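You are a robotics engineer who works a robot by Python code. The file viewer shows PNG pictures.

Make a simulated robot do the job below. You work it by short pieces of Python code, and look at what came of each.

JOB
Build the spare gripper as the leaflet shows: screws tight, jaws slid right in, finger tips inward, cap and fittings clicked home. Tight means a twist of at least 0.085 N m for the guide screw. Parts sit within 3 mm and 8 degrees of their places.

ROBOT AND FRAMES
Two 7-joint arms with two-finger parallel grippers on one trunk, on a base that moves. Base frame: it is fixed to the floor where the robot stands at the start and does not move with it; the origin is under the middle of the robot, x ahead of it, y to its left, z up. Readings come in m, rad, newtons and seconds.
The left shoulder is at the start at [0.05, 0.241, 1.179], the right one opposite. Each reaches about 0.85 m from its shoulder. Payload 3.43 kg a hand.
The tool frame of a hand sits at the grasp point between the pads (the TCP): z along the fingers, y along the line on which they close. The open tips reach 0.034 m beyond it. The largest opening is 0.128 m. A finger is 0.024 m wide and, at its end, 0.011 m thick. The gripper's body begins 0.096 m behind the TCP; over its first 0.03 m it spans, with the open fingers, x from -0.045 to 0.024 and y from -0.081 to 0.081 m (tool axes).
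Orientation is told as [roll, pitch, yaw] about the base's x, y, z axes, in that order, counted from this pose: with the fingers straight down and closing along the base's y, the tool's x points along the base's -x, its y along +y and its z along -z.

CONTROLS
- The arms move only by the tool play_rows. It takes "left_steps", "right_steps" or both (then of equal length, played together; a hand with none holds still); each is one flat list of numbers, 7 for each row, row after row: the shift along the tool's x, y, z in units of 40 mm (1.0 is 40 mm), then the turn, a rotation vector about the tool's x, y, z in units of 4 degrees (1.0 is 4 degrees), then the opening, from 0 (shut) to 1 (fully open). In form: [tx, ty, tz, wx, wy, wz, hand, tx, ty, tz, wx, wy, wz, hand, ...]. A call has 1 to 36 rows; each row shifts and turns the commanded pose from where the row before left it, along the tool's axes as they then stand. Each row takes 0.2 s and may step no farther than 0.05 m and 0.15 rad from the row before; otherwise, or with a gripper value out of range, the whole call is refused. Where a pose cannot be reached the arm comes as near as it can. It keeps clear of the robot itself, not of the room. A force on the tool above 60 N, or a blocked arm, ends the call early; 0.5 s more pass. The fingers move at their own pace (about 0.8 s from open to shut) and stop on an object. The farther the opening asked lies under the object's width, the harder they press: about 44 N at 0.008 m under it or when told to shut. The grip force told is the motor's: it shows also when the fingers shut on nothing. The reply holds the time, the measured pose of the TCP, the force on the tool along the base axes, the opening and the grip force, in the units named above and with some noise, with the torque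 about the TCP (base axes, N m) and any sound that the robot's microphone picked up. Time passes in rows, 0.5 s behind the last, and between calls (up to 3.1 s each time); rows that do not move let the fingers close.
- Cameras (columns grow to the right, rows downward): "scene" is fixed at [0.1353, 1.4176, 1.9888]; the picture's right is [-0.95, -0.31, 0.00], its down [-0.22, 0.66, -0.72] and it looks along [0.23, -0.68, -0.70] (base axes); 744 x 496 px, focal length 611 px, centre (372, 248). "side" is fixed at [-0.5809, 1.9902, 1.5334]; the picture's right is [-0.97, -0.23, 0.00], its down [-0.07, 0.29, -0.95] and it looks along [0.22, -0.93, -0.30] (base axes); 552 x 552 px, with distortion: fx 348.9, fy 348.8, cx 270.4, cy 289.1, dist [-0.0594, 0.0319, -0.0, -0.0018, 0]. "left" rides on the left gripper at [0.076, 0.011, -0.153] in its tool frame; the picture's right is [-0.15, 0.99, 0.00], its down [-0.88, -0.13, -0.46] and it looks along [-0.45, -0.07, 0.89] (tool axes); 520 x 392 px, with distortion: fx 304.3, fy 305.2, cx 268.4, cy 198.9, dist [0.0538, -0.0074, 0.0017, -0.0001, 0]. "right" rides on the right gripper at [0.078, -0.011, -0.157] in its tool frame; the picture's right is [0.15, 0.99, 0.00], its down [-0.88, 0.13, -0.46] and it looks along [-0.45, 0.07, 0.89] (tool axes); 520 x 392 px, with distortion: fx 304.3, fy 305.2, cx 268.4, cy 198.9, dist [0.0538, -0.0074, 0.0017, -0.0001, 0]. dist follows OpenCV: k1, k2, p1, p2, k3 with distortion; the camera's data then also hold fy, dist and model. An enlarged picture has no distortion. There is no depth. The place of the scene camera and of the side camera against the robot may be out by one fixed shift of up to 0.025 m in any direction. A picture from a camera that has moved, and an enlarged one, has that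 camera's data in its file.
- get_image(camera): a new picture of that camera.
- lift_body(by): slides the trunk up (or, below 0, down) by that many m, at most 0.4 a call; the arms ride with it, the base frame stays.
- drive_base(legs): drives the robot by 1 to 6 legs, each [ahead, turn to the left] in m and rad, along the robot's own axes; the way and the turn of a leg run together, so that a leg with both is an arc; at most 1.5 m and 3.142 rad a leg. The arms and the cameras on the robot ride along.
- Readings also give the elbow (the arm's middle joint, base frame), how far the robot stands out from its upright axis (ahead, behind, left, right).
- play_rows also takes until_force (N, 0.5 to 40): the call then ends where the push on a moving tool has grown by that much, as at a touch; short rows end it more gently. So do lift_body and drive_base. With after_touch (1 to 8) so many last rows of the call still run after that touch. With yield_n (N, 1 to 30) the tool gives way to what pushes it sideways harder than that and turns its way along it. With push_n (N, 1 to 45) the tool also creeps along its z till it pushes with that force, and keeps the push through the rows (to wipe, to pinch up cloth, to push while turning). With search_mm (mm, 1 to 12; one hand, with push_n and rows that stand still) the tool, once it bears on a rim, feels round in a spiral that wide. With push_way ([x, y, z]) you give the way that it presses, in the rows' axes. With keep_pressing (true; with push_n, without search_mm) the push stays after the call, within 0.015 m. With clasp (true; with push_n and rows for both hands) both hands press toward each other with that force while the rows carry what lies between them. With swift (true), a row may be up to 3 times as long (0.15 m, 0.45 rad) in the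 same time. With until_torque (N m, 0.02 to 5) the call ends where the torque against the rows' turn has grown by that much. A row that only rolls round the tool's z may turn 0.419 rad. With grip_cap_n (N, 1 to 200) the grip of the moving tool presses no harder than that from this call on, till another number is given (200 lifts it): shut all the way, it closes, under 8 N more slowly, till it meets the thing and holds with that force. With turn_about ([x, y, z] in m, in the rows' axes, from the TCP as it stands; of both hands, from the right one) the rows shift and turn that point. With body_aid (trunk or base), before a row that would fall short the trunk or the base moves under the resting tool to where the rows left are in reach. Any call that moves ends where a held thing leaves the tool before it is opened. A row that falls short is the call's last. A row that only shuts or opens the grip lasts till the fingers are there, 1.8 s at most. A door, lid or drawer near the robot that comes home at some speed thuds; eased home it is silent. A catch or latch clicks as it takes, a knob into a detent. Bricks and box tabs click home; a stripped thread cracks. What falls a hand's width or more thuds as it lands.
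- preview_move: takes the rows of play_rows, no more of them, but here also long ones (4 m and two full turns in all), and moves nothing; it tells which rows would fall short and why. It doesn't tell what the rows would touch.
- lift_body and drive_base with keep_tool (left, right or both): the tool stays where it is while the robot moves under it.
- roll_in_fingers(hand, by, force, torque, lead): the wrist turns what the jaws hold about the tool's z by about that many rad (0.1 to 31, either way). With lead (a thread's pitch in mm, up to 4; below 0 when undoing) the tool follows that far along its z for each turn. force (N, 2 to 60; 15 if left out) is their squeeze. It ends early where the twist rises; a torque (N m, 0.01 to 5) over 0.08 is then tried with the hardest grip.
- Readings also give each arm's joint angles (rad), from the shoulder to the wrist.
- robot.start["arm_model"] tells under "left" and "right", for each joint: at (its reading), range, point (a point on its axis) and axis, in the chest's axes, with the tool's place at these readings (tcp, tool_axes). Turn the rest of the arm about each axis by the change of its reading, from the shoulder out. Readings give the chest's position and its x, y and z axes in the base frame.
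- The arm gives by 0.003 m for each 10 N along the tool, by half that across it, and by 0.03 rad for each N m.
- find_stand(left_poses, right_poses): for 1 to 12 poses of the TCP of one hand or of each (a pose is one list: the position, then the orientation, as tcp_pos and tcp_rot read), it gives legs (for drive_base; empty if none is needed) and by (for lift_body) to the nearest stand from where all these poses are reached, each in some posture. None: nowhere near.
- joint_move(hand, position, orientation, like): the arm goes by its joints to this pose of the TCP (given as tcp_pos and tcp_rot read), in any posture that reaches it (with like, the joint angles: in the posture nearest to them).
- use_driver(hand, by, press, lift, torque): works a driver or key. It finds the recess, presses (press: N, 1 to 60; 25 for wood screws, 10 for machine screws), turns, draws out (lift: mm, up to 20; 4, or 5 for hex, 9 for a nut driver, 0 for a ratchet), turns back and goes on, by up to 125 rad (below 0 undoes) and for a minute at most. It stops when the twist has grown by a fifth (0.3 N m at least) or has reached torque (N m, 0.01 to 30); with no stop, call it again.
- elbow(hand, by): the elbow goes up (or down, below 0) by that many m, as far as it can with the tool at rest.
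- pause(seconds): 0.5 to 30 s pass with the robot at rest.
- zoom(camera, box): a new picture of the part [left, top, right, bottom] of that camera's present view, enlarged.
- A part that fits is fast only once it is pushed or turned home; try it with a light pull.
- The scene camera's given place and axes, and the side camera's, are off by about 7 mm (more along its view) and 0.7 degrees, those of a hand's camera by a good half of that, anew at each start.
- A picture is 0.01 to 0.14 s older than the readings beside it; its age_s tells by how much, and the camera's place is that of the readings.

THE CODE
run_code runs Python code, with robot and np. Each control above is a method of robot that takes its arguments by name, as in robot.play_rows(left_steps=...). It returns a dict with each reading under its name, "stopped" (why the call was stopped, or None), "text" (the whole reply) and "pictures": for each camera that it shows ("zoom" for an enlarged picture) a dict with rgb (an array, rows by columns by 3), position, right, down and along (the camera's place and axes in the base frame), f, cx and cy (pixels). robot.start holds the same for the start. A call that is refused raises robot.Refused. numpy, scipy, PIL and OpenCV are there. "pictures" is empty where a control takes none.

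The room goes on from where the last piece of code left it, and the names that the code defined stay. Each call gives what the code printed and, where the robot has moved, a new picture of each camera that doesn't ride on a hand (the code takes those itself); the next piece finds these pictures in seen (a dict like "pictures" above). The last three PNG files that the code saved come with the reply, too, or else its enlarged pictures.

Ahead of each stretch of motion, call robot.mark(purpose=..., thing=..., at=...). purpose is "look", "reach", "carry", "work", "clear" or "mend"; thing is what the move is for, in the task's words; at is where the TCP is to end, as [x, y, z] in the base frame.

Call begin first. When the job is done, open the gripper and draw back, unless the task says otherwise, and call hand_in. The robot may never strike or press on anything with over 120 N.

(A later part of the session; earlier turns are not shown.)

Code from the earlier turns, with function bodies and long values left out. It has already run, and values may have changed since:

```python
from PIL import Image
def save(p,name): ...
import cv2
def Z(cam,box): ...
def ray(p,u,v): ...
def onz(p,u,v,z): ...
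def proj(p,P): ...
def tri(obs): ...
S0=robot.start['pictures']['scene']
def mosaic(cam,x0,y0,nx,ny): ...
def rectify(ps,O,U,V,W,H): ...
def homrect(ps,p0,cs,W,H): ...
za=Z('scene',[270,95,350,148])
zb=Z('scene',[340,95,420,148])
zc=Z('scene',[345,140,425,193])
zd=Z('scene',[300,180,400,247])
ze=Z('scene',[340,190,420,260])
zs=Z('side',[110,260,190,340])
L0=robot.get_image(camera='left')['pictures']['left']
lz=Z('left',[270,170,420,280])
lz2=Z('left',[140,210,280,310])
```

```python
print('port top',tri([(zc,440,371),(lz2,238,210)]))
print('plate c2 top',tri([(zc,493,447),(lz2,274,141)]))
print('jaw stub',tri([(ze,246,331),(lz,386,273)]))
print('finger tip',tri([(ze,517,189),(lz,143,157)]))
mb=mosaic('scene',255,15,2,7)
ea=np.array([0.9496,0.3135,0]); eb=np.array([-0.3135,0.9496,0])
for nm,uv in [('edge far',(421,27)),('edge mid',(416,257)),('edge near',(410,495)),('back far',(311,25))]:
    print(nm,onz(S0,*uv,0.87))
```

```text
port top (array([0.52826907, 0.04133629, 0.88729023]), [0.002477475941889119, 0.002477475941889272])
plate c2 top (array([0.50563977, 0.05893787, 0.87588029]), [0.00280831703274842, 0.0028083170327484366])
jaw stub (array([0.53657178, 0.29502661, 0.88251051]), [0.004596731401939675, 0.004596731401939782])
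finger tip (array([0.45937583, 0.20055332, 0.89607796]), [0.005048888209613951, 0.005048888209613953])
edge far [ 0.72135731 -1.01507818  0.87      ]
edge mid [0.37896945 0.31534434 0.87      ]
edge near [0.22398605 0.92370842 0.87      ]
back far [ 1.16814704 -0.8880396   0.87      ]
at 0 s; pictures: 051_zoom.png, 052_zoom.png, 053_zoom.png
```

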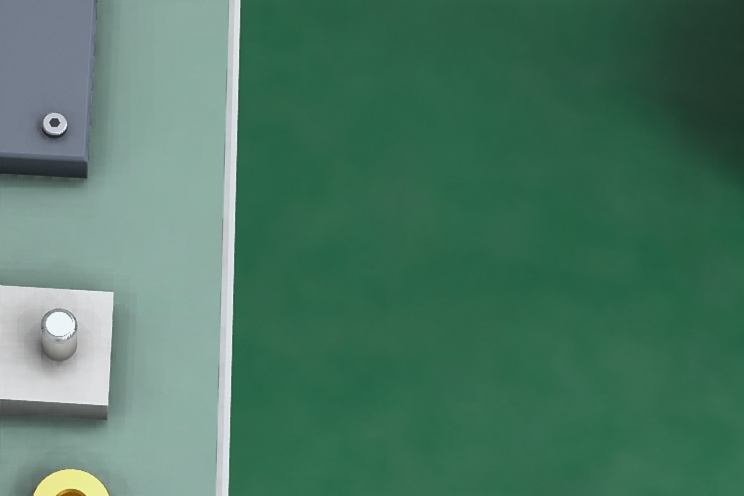

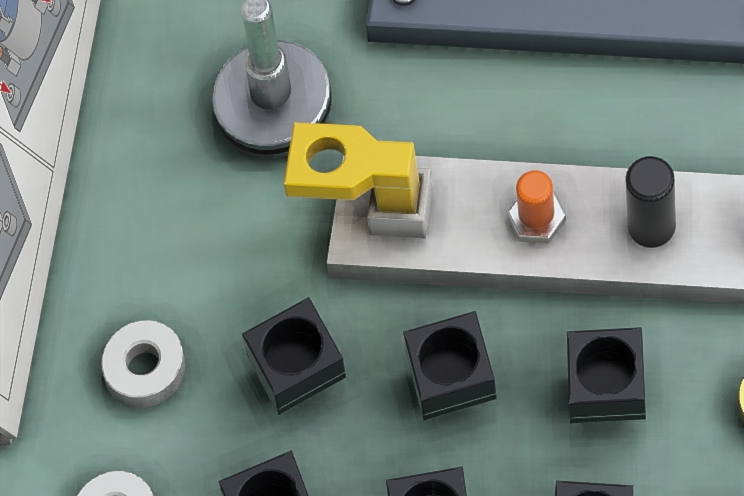

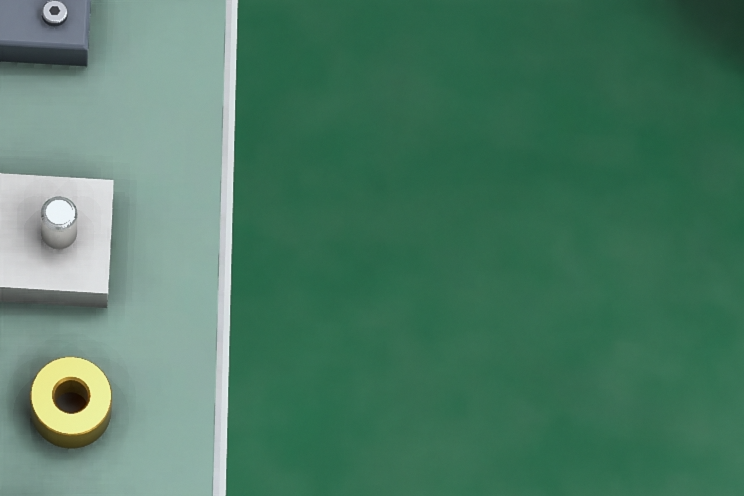

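```python
th=np.radians(14.4); ea=np.array([np.cos(th),np.sin(th),0]); eb=np.array([-np.sin(th),np.cos(th),0])
ZB=0.86
# map: up = ea (away), left = eb
def benchmap(ps,a0,a1,b0,b1,z,res=0.001):
    W=int((b1-b0)/res);H=int((a1-a0)/res)
    im=rectify(ps,a1*ea+b1*eb+np.array([0,0,z]),-(b1-b0)*eb,-(a1-a0)*ea,W,H).copy()
    for a in np.arange(np.ceil(a0*10)/10,a1,0.1):
        y=int((a1-a)/res);cv2.line(im,(0,y),(12,y),(255,0,0),1);cv2.putText(im,'%.1f'%a,(14,y+4),0,0.45,(255,0,0),1)
    for b in np.arange(np.ceil(b0*10)/10,b1,0.1):
        x=int((b1-b)/res);cv2.line(im,(x,H-12),(x,H),(255,0,0),1);cv2.putText(im,'%.1f'%b,(x-12,H-14),0,0.45,(255,0,0),1)
    return im
Image.fromarray(benchmap(mb,0.4,1.0,-0.6,0.9,ZB)).save('map.png')
items={'spring':(zb,417,495),'ring':(zb,608,365),'guide':(za,228,278),'cap':(za,146,409),'cone':(za,317,410),'jawA':(za,350,160),'key':(za,555,340),'housing':(zc,320,280),'jawB':(ze,254,390),'fingA':(ze,510,245),'fingB':(ze,220,120),'sensor':(S0,308,338),'piston':(S0,300,431),'screw1':(zd,197,430)}
for k,v in items.items():
    P=onz(*v,ZB);print(k,P.round(3),round(P@ea,3),round(P@eb,3))
```

```text
spring [ 0.606 -0.14   0.86 ] 0.552 -0.286
ring [ 0.566 -0.237  0.86 ] 0.489 -0.37
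guide [ 0.935 -0.174  0.86 ] 0.862 -0.401
cap [ 0.929 -0.088  0.86 ] 0.878 -0.317
cone [ 0.872 -0.107  0.86 ] 0.818 -0.32
jawA [ 0.924 -0.262  0.86 ] 0.83 -0.483
key [ 0.808 -0.174  0.86 ] 0.74 -0.369
housing [ 0.587 -0.024  0.86 ] 0.563 -0.169
jawB [0.527 0.306 0.86 ] 0.586 0.165
fingA [0.458 0.197 0.86 ] 0.493 0.077
fingB [0.59  0.161 0.86 ] 0.612 0.009
sensor [0.548 0.639 0.86 ] 0.689 0.483
piston [0.472 0.862 0.86 ] 0.672 0.718
screw1 [0.63  0.311 0.86 ] 0.688 0.145
at 0 s; pictures: map.png
```

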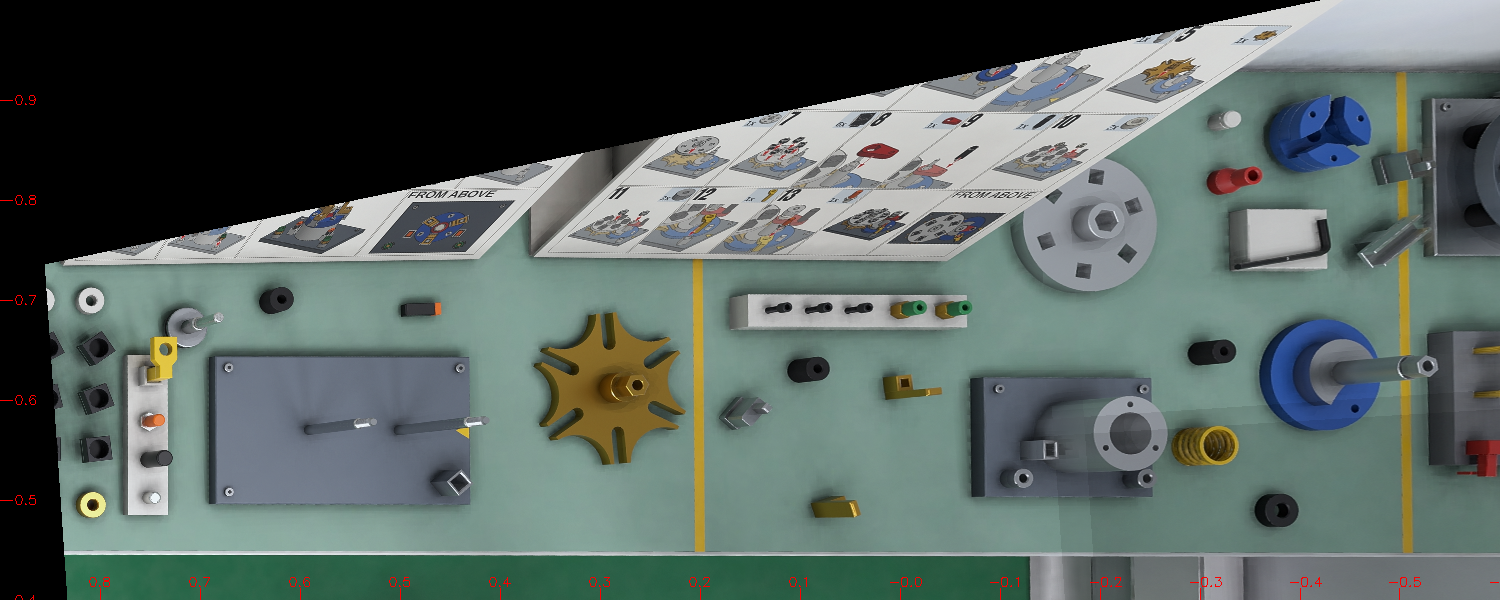

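```python
Image.fromarray(benchmap(mb,0.4,1.0,-1.3,-0.2,ZB)).save('map.png')
save(Z('side',[115,262,165,312]),'f1.png')
save(Z('side',[130,235,190,295]),'f2.png')
```

```text
at 0 s; pictures: map.png, f1.png, f2.png
```

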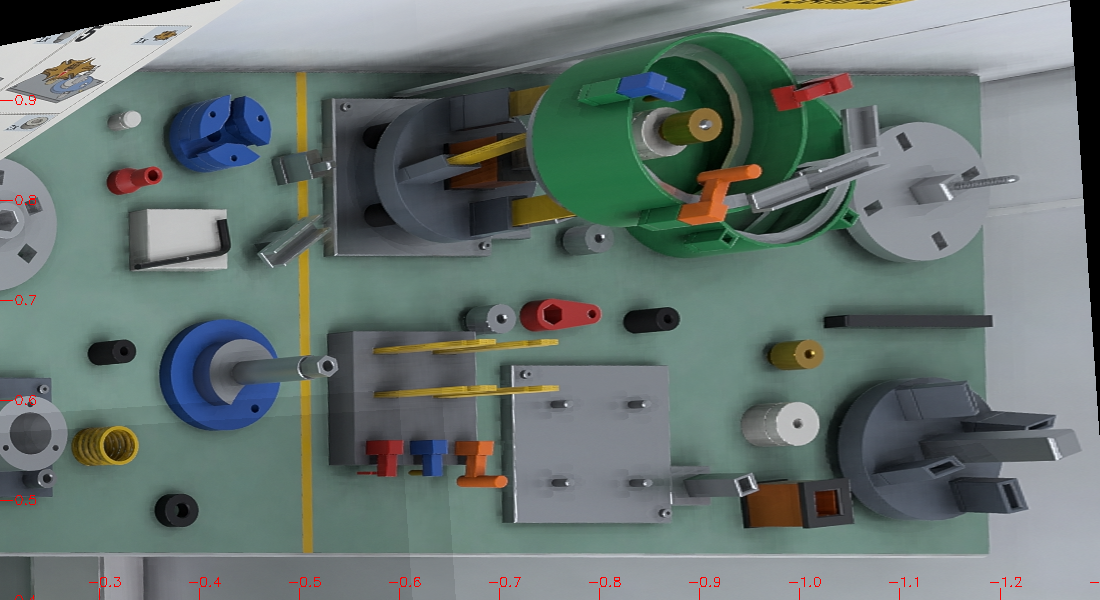

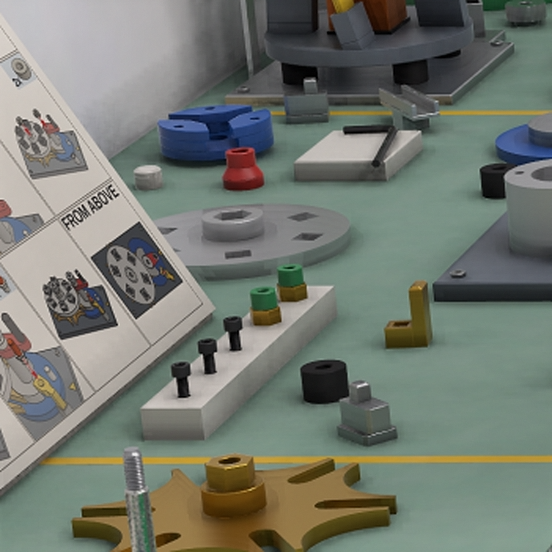

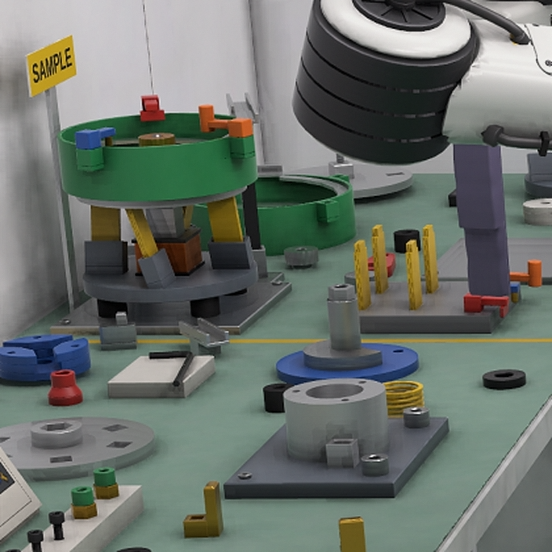

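```python
g1=Z('scene',[425,0,605,135]); save(g1,'g1.png')
g2=Z('side',[150,190,310,440]); save(g2,'g2.png')
g3=Z('scene',[400,170,680,450]); save(g3,'g3.png')
```

```text
at 0 s; pictures: g1.png, g2.png, g3.png
```

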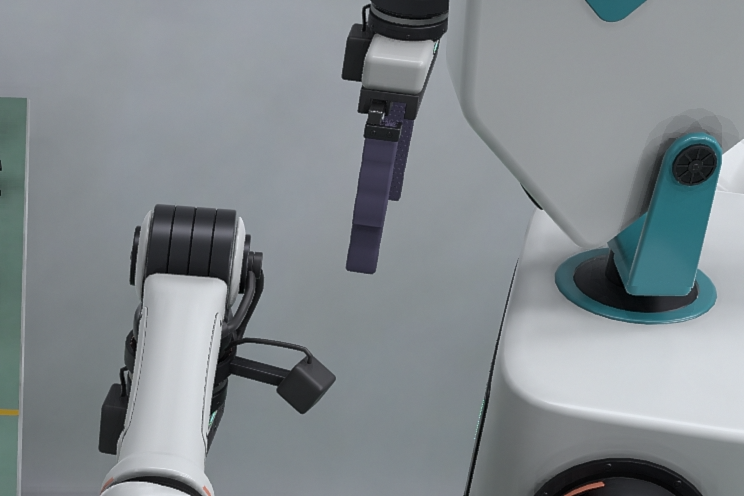

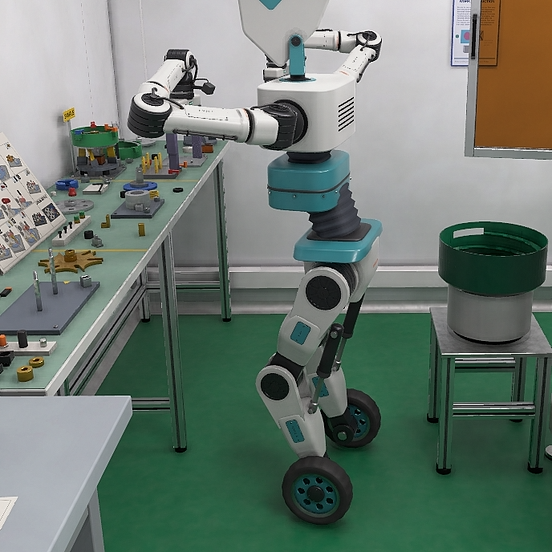

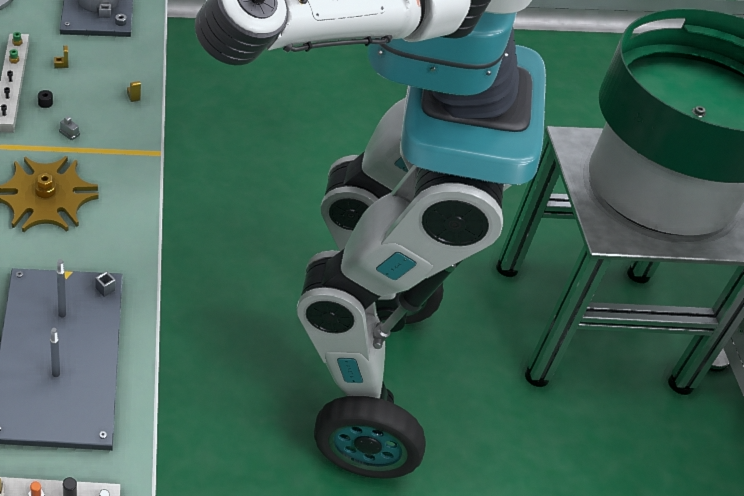

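```python
from scipy.spatial.transform import Rotation as Rot
from scipy.optimize import least_squares
R0=np.diag([-1.,1,-1])
def Rm(rpy): return Rot.from_euler('xyz',rpy).as_matrix()@R0
def rpy(R): return Rot.from_matrix(R@R0).as_euler('xyz')
def rv(v): return Rot.from_rotvec(v).as_matrix()
AM=robot.start['arm_model']
def fk(h,q,pts=False):
    m=AM[h];R=np.eye(3);t=np.zeros(3);PP=[]
    for i in range(7):
        p=np.array(m['point'][i]);PP.append(R@p+t)
        Ri=rv(np.array(m['axis'][i])/np.linalg.norm(m['axis'][i])*(q[i]-m['at'][i]))
        t=R@(p-Ri@p)+t;R=R@Ri
    out=(R@np.array(m['tcp'])+t,R@np.array(m['tool_axes']).T)
    return out+(PP,) if pts else out
for h in ('left','right'):
    p,R,PP=fk(h,AM[h]['at'],True)
    print(h,p,[round(np.linalg.norm(PP[j]-PP[i]),4) for i,j in ((1,3),(3,5))],np.linalg.norm(p-PP[5]))
    q=np.array(AM[h]['at']);q[3]=0.035;p,R,PP=fk(h,q,True);print(np.linalg.norm(PP[5]-PP[1]))
    q[3]=2.513;p,R,PP=fk(h,q,True);print(np.linalg.norm(PP[5]-PP[1]))
def ab(P): P=np.asarray(P); return np.round([P@ea,P@eb,P[2]],4)
print('knee hub',tri([(g3,330,316),(g2,274,385)]))
print('wheel hub',tri([(g3,367,444),(g2,316,494)]))
print('hip hub',tri([(g3,455,222),(g2,323,293)]))
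print('waist screw',tri([(g3,386,47),(g2,274,189)]))
print('bench leg foot',ab(onz(g2,181,448,0)), ab(onz(g2,225,318,0)))
print('leg by left cam',ab(onz(L0,228,125,0.0)))
```

```text
left [ 0.335   0.1642 -0.0907] [np.float64(0.3107), np.float64(0.3006)] 0.23600036016921672
0.6105991993521791
0.22679535766636932
right [ 0.2734 -0.4095 -0.0707] [np.float64(0.3106), np.float64(0.3007)] 0.23600016949146455
0.6105846757546822
0.22680636380142696
knee hub (array([0.09527159, 0.22385055, 0.471772  ]), [0.01036112088223234, 0.010361120882232363])
wheel hub (array([-0.02747628,  0.24773916,  0.15549843]), [0.010779461049906972, 0.01077946104990706])
hip hub (array([-0.04764268,  0.21660042,  0.75803291]), [0.009557697626551991, 0.009557697626552113])
waist screw (array([0.10718432, 0.15037341, 1.01011623]), [0.004636299007891996, 0.004636299007892072])
bench leg foot [ 0.5319 -0.2008  0.    ] [ 0.5509 -1.2594  0.    ]
leg by left cam [ 0.5088 -0.1651  0.    ]
at 0 s; pictures: none, as the robot has not moved
```

```python
import time,pickle
ST={}
LOG=[]
def upd(r,show=True):
    ST.update({k:v for k,v in r.items() if k!='pictures'})
    LOG.append({k:v for k,v in r.items() if k!='pictures'})
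    return r
upd(robot.start)
def B(a,b,z): return a*ea+b*eb+np.array([0,0,z])
def sim(legs):
    x=y=t=0
    for d,w in legs:
        for i in range(100):
            t+=w/200;x+=d/100*np.cos(t);y+=d/100*np.sin(t);t+=w/200
    return x,y,t
legs=[[0.04,0.38],[0.192,-0.128]]
x,y,t=sim(legs);print(ab([x,y,0]),np.degrees(t))
at=np.array([x,y,0])+rv([0,0,t])@np.array(ST['right_tcp_pos'])
robot.mark(purpose='reach',thing='spring',at=at.tolist())
r=upd(robot.drive_base(legs=legs));print(r['text'])
L1=robot.get_image(camera='left')['pictures']['left'];R1=robot.get_image(camera='right')['pictures']['right']
save(L1,'l.png');save(R1,'r.png')
```

```text
[0.2312 0.01   0.    ] 14.43853643729714
time_s: 3.0
left_tcp_pos: [0.5039, 0.309, 1.0871]
left_tcp_rot: [-0.002, -0.001, 0.255]
left_wrist_force: [1.2, -0.3, 0.3]
left_ft_torque: [0.02, 0.06, -0.01]
left_gripper_width: 0.1282
left_finger_force: 0.0
left_joint angles: [1.778, 0.778, -1.272, 2.136, -1.196, 1.854, -1.703]
left_elbow: [0.3792, 0.5689, 1.231]
right_tcp_pos: [0.5887, -0.2618, 1.1069]
right_tcp_rot: [0.001, 0.0, 0.253]
right_wrist_force: [1.2, -0.2, 0.4]
right_ft_torque: [-0.02, 0.0, 0.03]
right_gripper_width: 0.1277
right_finger_force: 0.0
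right_joint angles: [0.527, 2.082, -0.199, 2.154, 2.145, -1.625, 0.412]
right_elbow: [0.3414, -0.4305, 1.3144]
trunk travel left (down, up): [-0.35, 0.051]
robot x, y, heading: [0.2205, 0.0621, 0.257]
stands out: [0.38, 0.28, 0.511, 0.585]
chest position: [0.2211, 0.0654, 1.1789]
chest axes: [[0.9682, 0.2504, -0.0004], [-0.2504, 0.9682, 0.0], [0.0004, 0.0002, 1.0]]
at 3 s; pictures: scene, side, l.png, r.png
```

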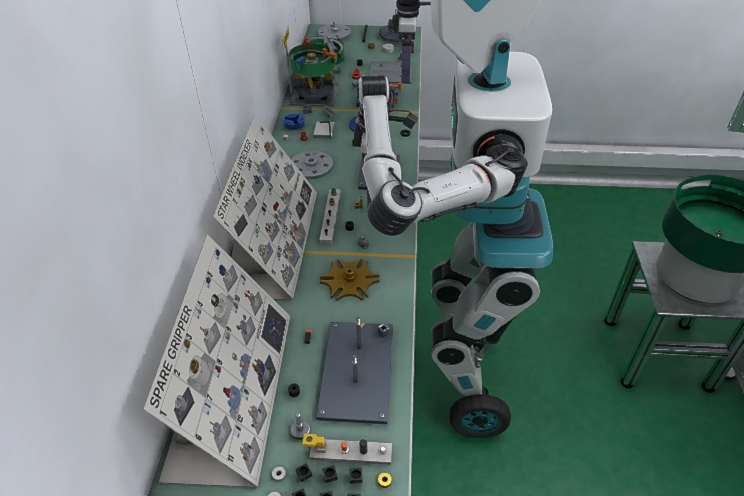

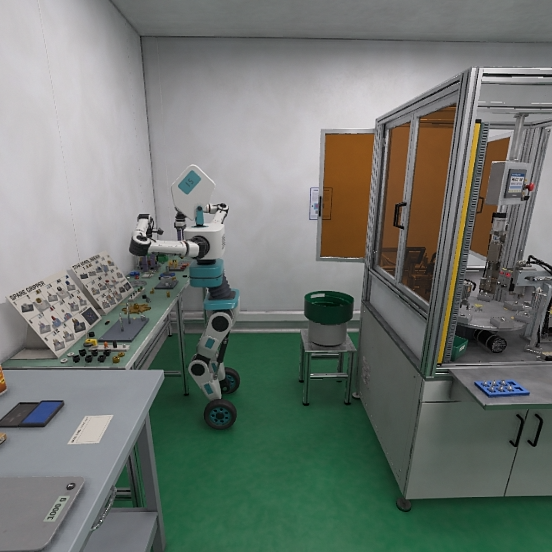

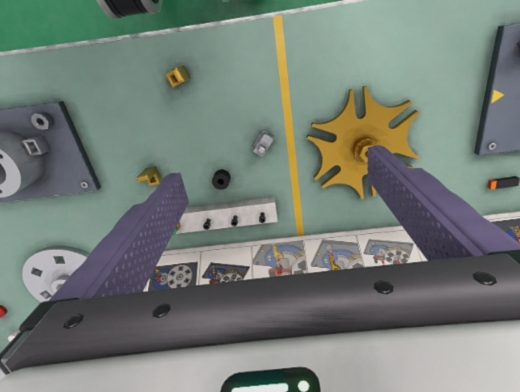

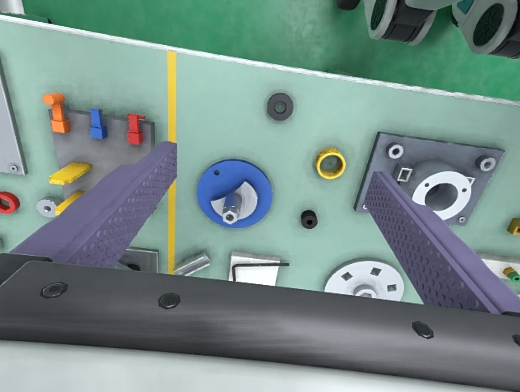

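```python
ps=[Z('right',[350,120,510,240]) for i in range(6)]
np.set_printoptions(precision=5,suppress=True,linewidth=160)
for p in ps: print(p['position'],p['along'],p['right'],p['f'],p['cx'],p['cy'],p['age_s'])
print(R1['position'],R1['along'],R1['right'])
print(ST['right_tcp_pos'],ST['right_tcp_rot'])
Rt=Rm(ST['right_tcp_rot']);print(Rt.T@(R1['position']-np.array(ST['right_tcp_pos'])), Rt.T@R1['right'],Rt.T@R1['down'],Rt.T@R1['along'])
Rt=Rm(ST['left_tcp_rot']);print(Rt.T@(L1['position']-np.array(ST['left_tcp_pos'])), Rt.T@L1['right'],Rt.T@L1['down'],Rt.T@L1['along'])
save(ps[0],'h1.png'); h2=Z('right',[250,80,370,200]);save(h2,'h2.png'); h3=Z('left',[0,90,130,210]); save(h3,'h3.png')
```

```text
[ 0.5154 -0.2926  1.2644] [ 0.4203  0.1758 -0.8902] [-0.3879  0.9217 -0.0011] 1001.9 -260.0 257.3 0.05
[ 0.5154 -0.2926  1.2644] [ 0.4203  0.1758 -0.8902] [-0.3879  0.9217 -0.0011] 1001.9 -260.0 257.3 0.05
[ 0.5154 -0.2926  1.2644] [ 0.4203  0.1758 -0.8902] [-0.3879  0.9217 -0.0011] 1001.9 -260.0 257.3 0.05
[ 0.5154 -0.2926  1.2644] [ 0.4203  0.1758 -0.8902] [-0.3879  0.9217 -0.0011] 1001.9 -260.0 257.3 0.05
[ 0.5154 -0.2926  1.2644] [ 0.4203  0.1758 -0.8902] [-0.3879  0.9217 -0.0011] 1001.9 -260.0 257.3 0.05
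[ 0.5154 -0.2926  1.2644] [ 0.4203  0.1758 -0.8902] [-0.3879  0.9217 -0.0011] 1001.9 -260.0 257.3 0.05
[ 0.5154 -0.2926  1.2644] [ 0.4203  0.1758 -0.8902] [-0.3879  0.9217 -0.0011]
[0.5887, -0.2618, 1.1069] [0.001, 0.0, 0.253]
[ 0.07868 -0.01131 -0.15751] [0.14484 0.98945 0.00209] [-0.88065  0.12994 -0.45547] [-0.45092  0.06411  0.89026]
[ 0.07425  0.01082 -0.1542 ] [-0.14715  0.98907 -0.00143] [-0.88064 -0.13166 -0.45506] [-0.45028 -0.06571  0.89038]
at 3 s; pictures: h1.png, h2.png, h3.png
```

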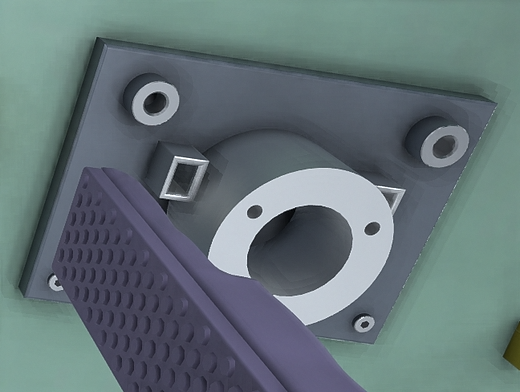

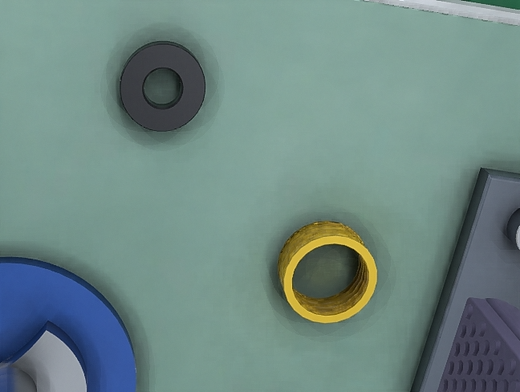

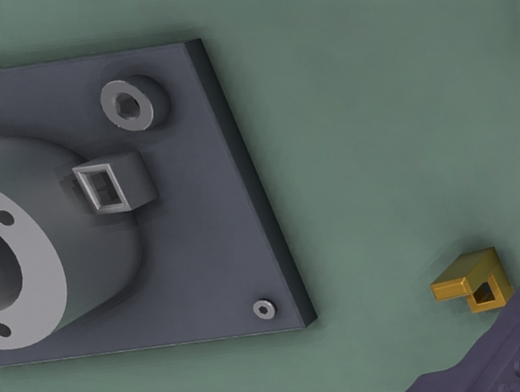

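```python
print(L0['position'],L1['position'],L0['along'],L1['along'],L0['right'],L1['right'],L0['down'],L1['down'])
import os;print(os.listdir('.')[:8]); 
print(robot.preview_move(right_steps=[0,0,0,0,0,0,1])['text'])
```

```text
[0.2606 0.1741 1.2407] [0.4291 0.301  1.2412] [ 0.4519 -0.0672 -0.8895] [ 0.4536  0.0485 -0.8898] [ 0.1446  0.9895 -0.0013] [-0.1071  0.9942 -0.0004] [ 0.8802 -0.1281  0.4569] [0.8847 0.0955 0.4562]
['a1.png', 'now.json', 'h3.png', '.link', 'e2.png', 'r.png', 'g3.png', 'a3.png']
every row is in reach
at 3 s; pictures: scene, side
```

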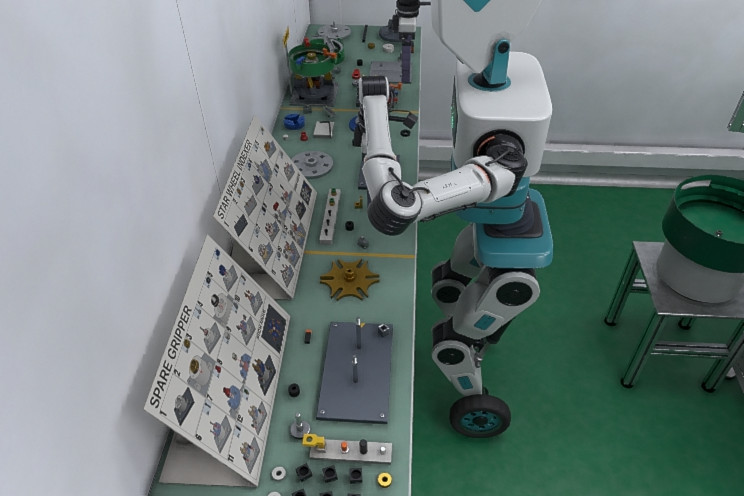

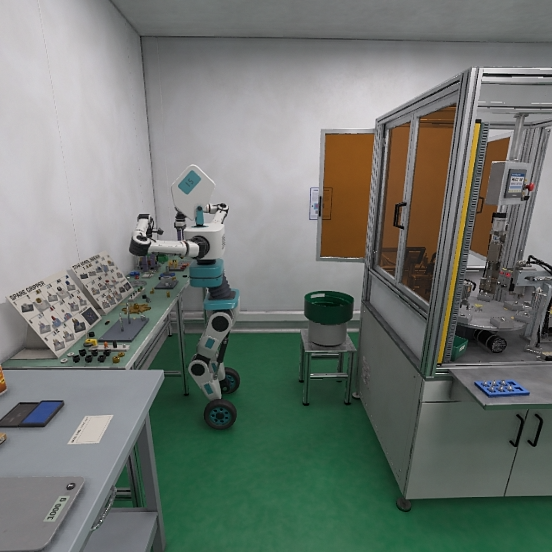

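```python
SN=[]
def snap(h,tag='',box=(0,0,520,300),k=5):
    t0=time.time()
    w,hh=int(520/k),int(392/k)
    xs=np.linspace(box[0],box[2]-w,max(1,int(np.ceil((box[2]-box[0]-8)/(w-8))))).round()
    ys=np.linspace(box[1],box[3]-hh,max(1,int(np.ceil((box[3]-box[1]-8)/(hh-8))))).round()
    F=304.3*k;CX=268.4*k;CY=198.9*k;W=520*k;H=box[3]*k
    acc=np.zeros((H,W,3),np.float32);wt=np.zeros((H,W),np.float32)
    for y in ys:
        for x in xs:
            p=Z(h,[x,y,x+w,y+hh]);s=F/p['f']
            M=np.array([[s,0,CX-s*p['cx']],[0,s,CY-s*p['cy']]])
            im=np.asarray(p['rgb']).astype(np.float32)
            ih,iw=im.shape[:2]
            m=np.minimum(np.minimum(np.arange(ih),np.arange(ih)[::-1])[:,None],np.minimum(np.arange(iw),np.arange(iw)[::-1])[None,:]).astype(np.float32)
            m=np.clip(m-2,0,20)
            o=cv2.warpAffine(im,M,(W,H),flags=cv2.INTER_CUBIC);mm=cv2.warpAffine(m,M,(W,H))
            acc+=o*mm[...,None];wt+=mm
    out=dict(rgb=np.clip(acc/np.maximum(wt,1e-3)[...,None],0,255).astype(np.uint8),position=p['position'],right=p['right'],down=p['down'],along=p['along'],f=F,cx=CX,cy=CY,h=h,tag=tag,
        tcp=np.array(ST[h+'_tcp_pos']),rot=np.array(ST[h+'_tcp_rot']),w=ST[h+'_gripper_width'],id=len(SN),t=ST['time_s'])
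    SN.append(out);print('snap',out['id'],h,tag,'%.1fs'%(time.time()-t0))
    return out
def show(p,name,box=None,s=None,grid=True):
    im=p['rgb'] if isinstance(p,dict) else p
    if box is None: box=(0,0,im.shape[1],im.shape[0])
    x0,y0,x1,y1=[int(v) for v in box];x0=max(x0,0);y0=max(y0,0)
    c=im[y0:y1,x0:x1]
    if s is None: s=min(1100/c.shape[1],800/c.shape[0])
    c=cv2.resize(c,None,fx=s,fy=s,interpolation=cv2.INTER_CUBIC if s>1 else cv2.INTER_AREA)
    if grid:
        st=[v for v in (10,20,50,100,200,500) if v*s>=70][0]
        for x in range((x0//st+1)*st,x1,st):
            X=int((x-x0+.5)*s-.5);cv2.line(c,(X,0),(X,8),(255,0,0),1);cv2.putText(c,str(x),(X-14,20),0,0.4,(255,0,0),1)
        for y in range((y0//st+1)*st,y1,st):
            Y=int((y-y0+.5)*s-.5);cv2.line(c,(0,Y),(8,Y),(255,0,0),1);cv2.putText(c,str(y),(10,Y+4),0,0.4,(255,0,0),1)
    if name: Image.fromarray(c).save(name)
    return c
s0=snap('right','start');s1=snap('left','start')
show(s0,'a.png');show(s1,'b.png')
```

```text
snap 0 right start 35.1s
snap 1 left start 33.6s
at 3 s; pictures: a.png, b.png
```

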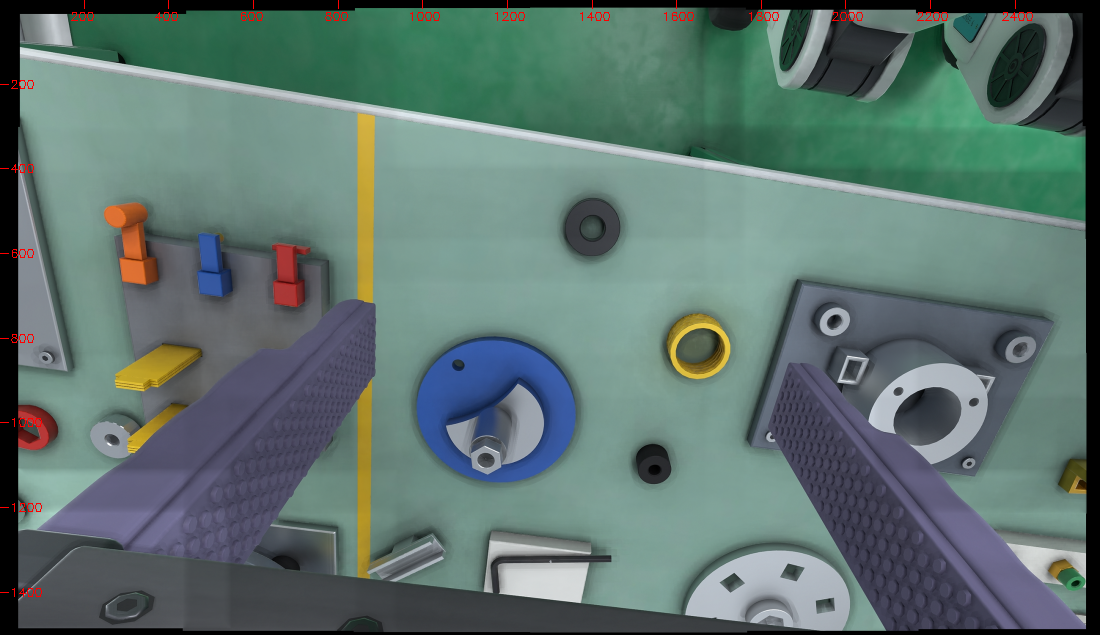

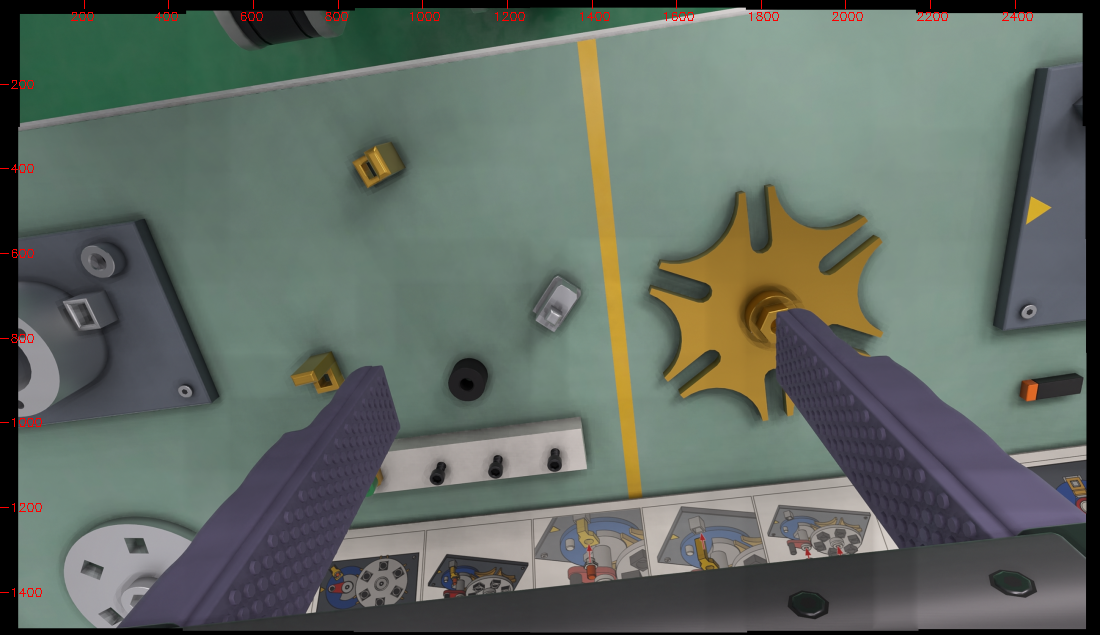

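```python
h1=ps[0]
for nm,o in [('portL',[(h1,445,147),(h3,127,104)]),('portL3',[(h1,445,147),(h3,127,104),(lz2,238,210)]),('boltL',[(h1,365,324),(h3,264,310)]),('holeL',[(h1,372,228),(h3,6,218)]),('cornerL',[(h1,497,103),(h3,185,42)])]:
    X,e=tri(o);print(nm,ab(X),np.round(e,4))
X,e=tri([(s1,885,410),(lz,143,157)]);print(ab(X),e)
for z in (0.87,0.88,0.89): print('spring top',ab(onz(h2,331,280,z)),np.linalg.norm(onz(h2,285,280,z)-onz(h2,377,280,z)))
for z in (0.85,0.86,0.87): print('ring',ab(onz(h2,162,87,z)),np.linalg.norm(onz(h2,120,87,z)-onz(h2,205,87,z)))
show(s0,'a.png',(700,650,950,1000));show(s0,'b.png',(1750,800,2000,1150));
```

```text
portL [ 0.5351 -0.0963  0.8676] [0.0029 0.0029]
portL3 [ 0.5347 -0.0989  0.8699] [0.0032 0.0044 0.0037]
boltL [ 0.6251 -0.0861  0.8599] [0.002 0.002]
holeL [ 0.5634 -0.1341  0.899 ] [0.0024 0.0024]
cornerL [ 0.5174 -0.0737  0.8549] [0.0037 0.0037]
[0.5148 0.0758 0.8715] [3.060071827121923e-05, 3.06007182713325e-05]
spring top [ 0.5632 -0.304   0.87  ] 0.03854095881133119
spring top [ 0.5598 -0.3068  0.88  ] 0.03756375397331572
spring top [ 0.5563 -0.3095  0.89  ] 0.03658654913530016
ring [ 0.4994 -0.3857  0.85  ] 0.034230598651221446
ring [ 0.4977 -0.3864  0.86  ] 0.03340457069149123
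ring [ 0.4959 -0.387   0.87  ] 0.03257854273176098
at 3 s; pictures: a.png, b.png
```

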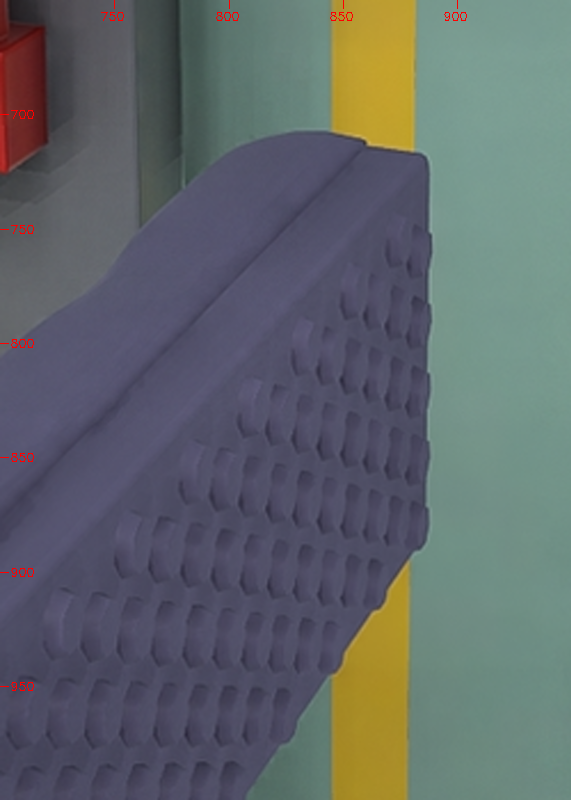

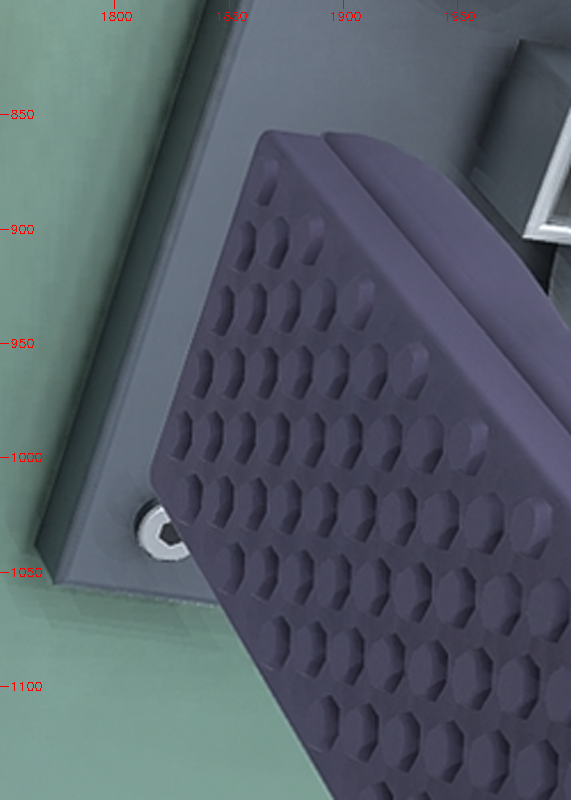

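```python
PAIRS={'left':[],'right':[]}
def camT(p):
    Rc=np.stack([p['right'],p['down'],p['along']],1);U,_,Vt=np.linalg.svd(Rc)
    return np.array(p['position'],float),U@Vt
def addpair(h,p):
    PAIRS[h].append((np.array(ST[h+'_tcp_pos']),Rm(ST[h+'_tcp_rot']))+camT(p))
addpair('right',R1);addpair('left',L1)
PAIRS['left'].append((np.array(robot.start['left_tcp_pos']),Rm(robot.start['left_tcp_rot']))+camT(L0))
CC={}
def estC():
    for h in PAIRS:
        Rs=Rot.from_matrix([Rt.T@Rc for t,Rt,c,Rc in PAIRS[h]]).mean().as_matrix()
        ts=np.array([(Rc@Rs.T).T@(c-t) for t,Rt,c,Rc in PAIRS[h]])
        CC[h]=(ts.mean(0),Rs,ts.std(0))
estC()
def tcp_of(p,h):
    c,Rc=camT(p);t,Rs,_=CC[h];Rt=Rc@Rs.T
    return c-Rt@t,Rt
CAM={'left':L1,'right':R1}
CMD={h:(np.array(ST[h+'_tcp_pos']),Rm(ST[h+'_tcp_rot'])) for h in CAM}
OPEN={'left':1.0,'right':1.0}
def refresh(r=None,hs=('left','right')):
    for h in hs:
        CAM[h]=r['pictures'][h] if (r is not None and h in r.get('pictures',{})) else robot.get_image(camera=h)['pictures'][h]
        addpair(h,CAM[h])
    estC()
def cur(h): return tcp_of(CAM[h],h)
def RB(yaw=0,tilt=0):
    # yaw (deg) from the bench axes; tilt (deg) about the closing axis, + = fingers point away from the camera side
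    return rv([0,0,th+np.radians(yaw)])@rv([0,-np.radians(tilt),0])@R0
def path(p0,Ra,o0,keys,v=0.04,w=0.12,blend=0.04,ease=True,nmin=2):
    K=[(np.array(p0,float),Ra,o0)]
    for k in keys:
        K.append((np.array(k[0],float),K[-1][1] if (len(k)<2 or k[1] is None) else k[1],K[-1][2] if (len(k)<3 or k[2] is None) else k[2]))
    def lerp(A,Bb,s): return (A[0]+(Bb[0]-A[0])*s,A[1]@rv(Rot.from_matrix(A[1].T@Bb[1]).as_rotvec()*s),A[2]+(Bb[2]-A[2])*s)
    D=[K[0]]
    for i in range(1,len(K)):
        if i<len(K)-1:
            l0=np.linalg.norm(K[i][0]-K[i-1][0]);l1=np.linalg.norm(K[i+1][0]-K[i][0])
            f0=min(.5,blend/max(l0,1e-6));f1=min(.5,blend/max(l1,1e-6))
            A=lerp(K[i],K[i-1],f0);Cc=lerp(K[i],K[i+1],f1);S=D[-1]
            D+=[lerp(S,A,s) for s in np.linspace(0,1,21)[1:]]
            D+=[lerp(lerp(A,K[i],s),lerp(K[i],Cc,s),s) for s in np.linspace(0,1,21)[1:]]
        else:
            S=D[-1];D+=[lerp(S,K[i],s) for s in np.linspace(0,1,21)[1:]]
    ds=[np.hypot(np.linalg.norm(D[i+1][0]-D[i][0])/v,Rot.from_matrix(D[i][1].T@D[i+1][1]).magnitude()/w)+1e-9 for i in range(len(D)-1)]
    cs=np.r_[0,np.cumsum(ds)];L=cs[-1]
    def prof(n):
        wv=np.array([min(1,(i+1)/3,(n-i)/3) if ease else 1 for i in range(n)]);return wv
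    n=nmin
    while prof(n).sum()<L: n+=1
    ss=np.cumsum(prof(n));ss=ss/ss[-1]*L
    out=[]
    for s in ss:
        i=min(np.searchsorted(cs,s)-1,len(ds)-1);i=max(i,0);out.append(lerp(D[i],D[i+1],min(1,(s-cs[i])/ds[i])))
    return out
def torows(p,R,poses):
    rows=[]
    for q,Q,o in poses:
        rows.append(list(R.T@(q-p)/0.04)+list(np.degrees(Rot.from_matrix(R.T@Q).as_rotvec())/4)+[float(np.clip(o,0,1))]);p,R=q,Q
    return rows
def flat(rows): return [float(x) for r in rows for x in r]
def report(h,r,tgt=None):
    p,R=cur(h)
    s='%s t=%.1f at %s'%(h,r['time_s'],ab(p))
    if tgt is not None: s+=' err mm %s deg %s'%(np.round(ab(p-tgt[0])*1000,1),np.round(np.degrees(ab(Rot.from_matrix(R@tgt[1].T).as_rotvec())),2))
    s+=' F %s T %s w %.4f g %.1f'%(np.round(ab(r[h+'_wrist_force']),1),np.round(ab(r[h+'_ft_torque']),2),r[h+'_gripper_width'],r[h+'_finger_force'])
    print(s)
    known=('time_s','left_','right_','trunk travel','robot x','stands out','chest ')
    for ln in r['text'].split('\n'):
        if not ln.startswith(known): print('   >',ln)
    if r['stopped']: print('   STOPPED',r['stopped'])
def plan(h,keys,**kw):
    p,R=cur(h);ps=path(p,R,OPEN[h],keys,**kw);return torows(p,R,ps),ps
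def prev(h,keys,**kw):
    rows,ps=plan(h,keys,**kw);r=robot.preview_move(**{h+'_steps':flat(rows)});print(len(rows),'rows:',r['text']);return r
def go(h,keys,v=0.04,w=0.12,blend=0.04,ease=True,hold=0,nmin=2,**kw):
    rows,ps=plan(h,keys,v=v,w=w,blend=blend,ease=ease,nmin=nmin)
    rows+=[[0]*6+[rows[-1][6]]]*hold
    assert len(rows)<=36,len(rows)
    r=upd(robot.play_rows(**{h+'_steps':flat(rows)},**kw));OPEN[h]=rows[-1][6]
    refresh(r);report(h,r,ps[-1]);return r
def W(x): return x/0.128
def mark(purpose,thing,at): robot.mark(purpose=purpose,thing=thing,at=[float(x) for x in at])
tg=B(0.562,-0.305,0.975)
prev('right',[(tg,RB(),W(0.065))])
mark('reach','spring',B(0.562,-0.305,0.897))
r=go('right',[(tg,RB(),W(0.065))]);print(r['text'],r['pictures'].keys())
s2=snap('right','spring hover');show(s2,'a.png')
```

```text
7 rows: every row is in reach
right t=4.8 at [ 0.5619 -0.3056  0.9757] err mm [-0.1 -0.6  0.7] deg [ 0.05 -0.09  0.05] F [ 0.1 -0.  -0.4] T [-0.    0.03 -0.02] w 0.0649 g 0.0
   > right joints allow a turn about the tool's z of: [2.443, -3.84]
time_s: 4.8
left_tcp_pos: [0.5041, 0.3091, 1.0873]
left_tcp_rot: [-0.002, -0.001, 0.255]
left_wrist_force: [-0.4, -0.5, 0.9]
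left_ft_torque: [-0.01, 0.01, 0.01]
left_gripper_width: 0.1282
left_finger_force: 0.0
left_joint angles: [1.778, 0.778, -1.272, 2.136, -1.196, 1.854, -1.703]
left_elbow: [0.3795, 0.5661, 1.2317]
right_tcp_pos: [0.6192, -0.1565, 0.9759]
right_tcp_rot: [0.001, -0.002, 0.251]
right_wrist_force: [0.1, 0.0, -0.4]
right_ft_torque: [-0.01, 0.03, -0.02]
right_gripper_width: 0.0649
right_finger_force: 0.0
right_joint angles: [-0.339, 2.15, 0.246, 2.279, 1.918, -1.121, 0.801]
right_elbow: [0.4681, -0.3842, 1.336]
right joints allow a turn about the tool's z of: [2.443, -3.84]
trunk travel left (down, up): [-0.35, 0.051]
robot x, y, heading: [0.221, 0.0622, 0.257]
stands out: [0.38, 0.28, 0.511, 0.572]
chest position: [0.2213, 0.0655, 1.1789]
chest axes: [[0.9682, 0.2502, 0.0], [-0.2502, 0.9682, -0.0001], [0.0, 0.0001, 1.0]] dict_keys([])
snap 2 right spring hover 23.0s
at 5 s; pictures: scene, side, a.png
```

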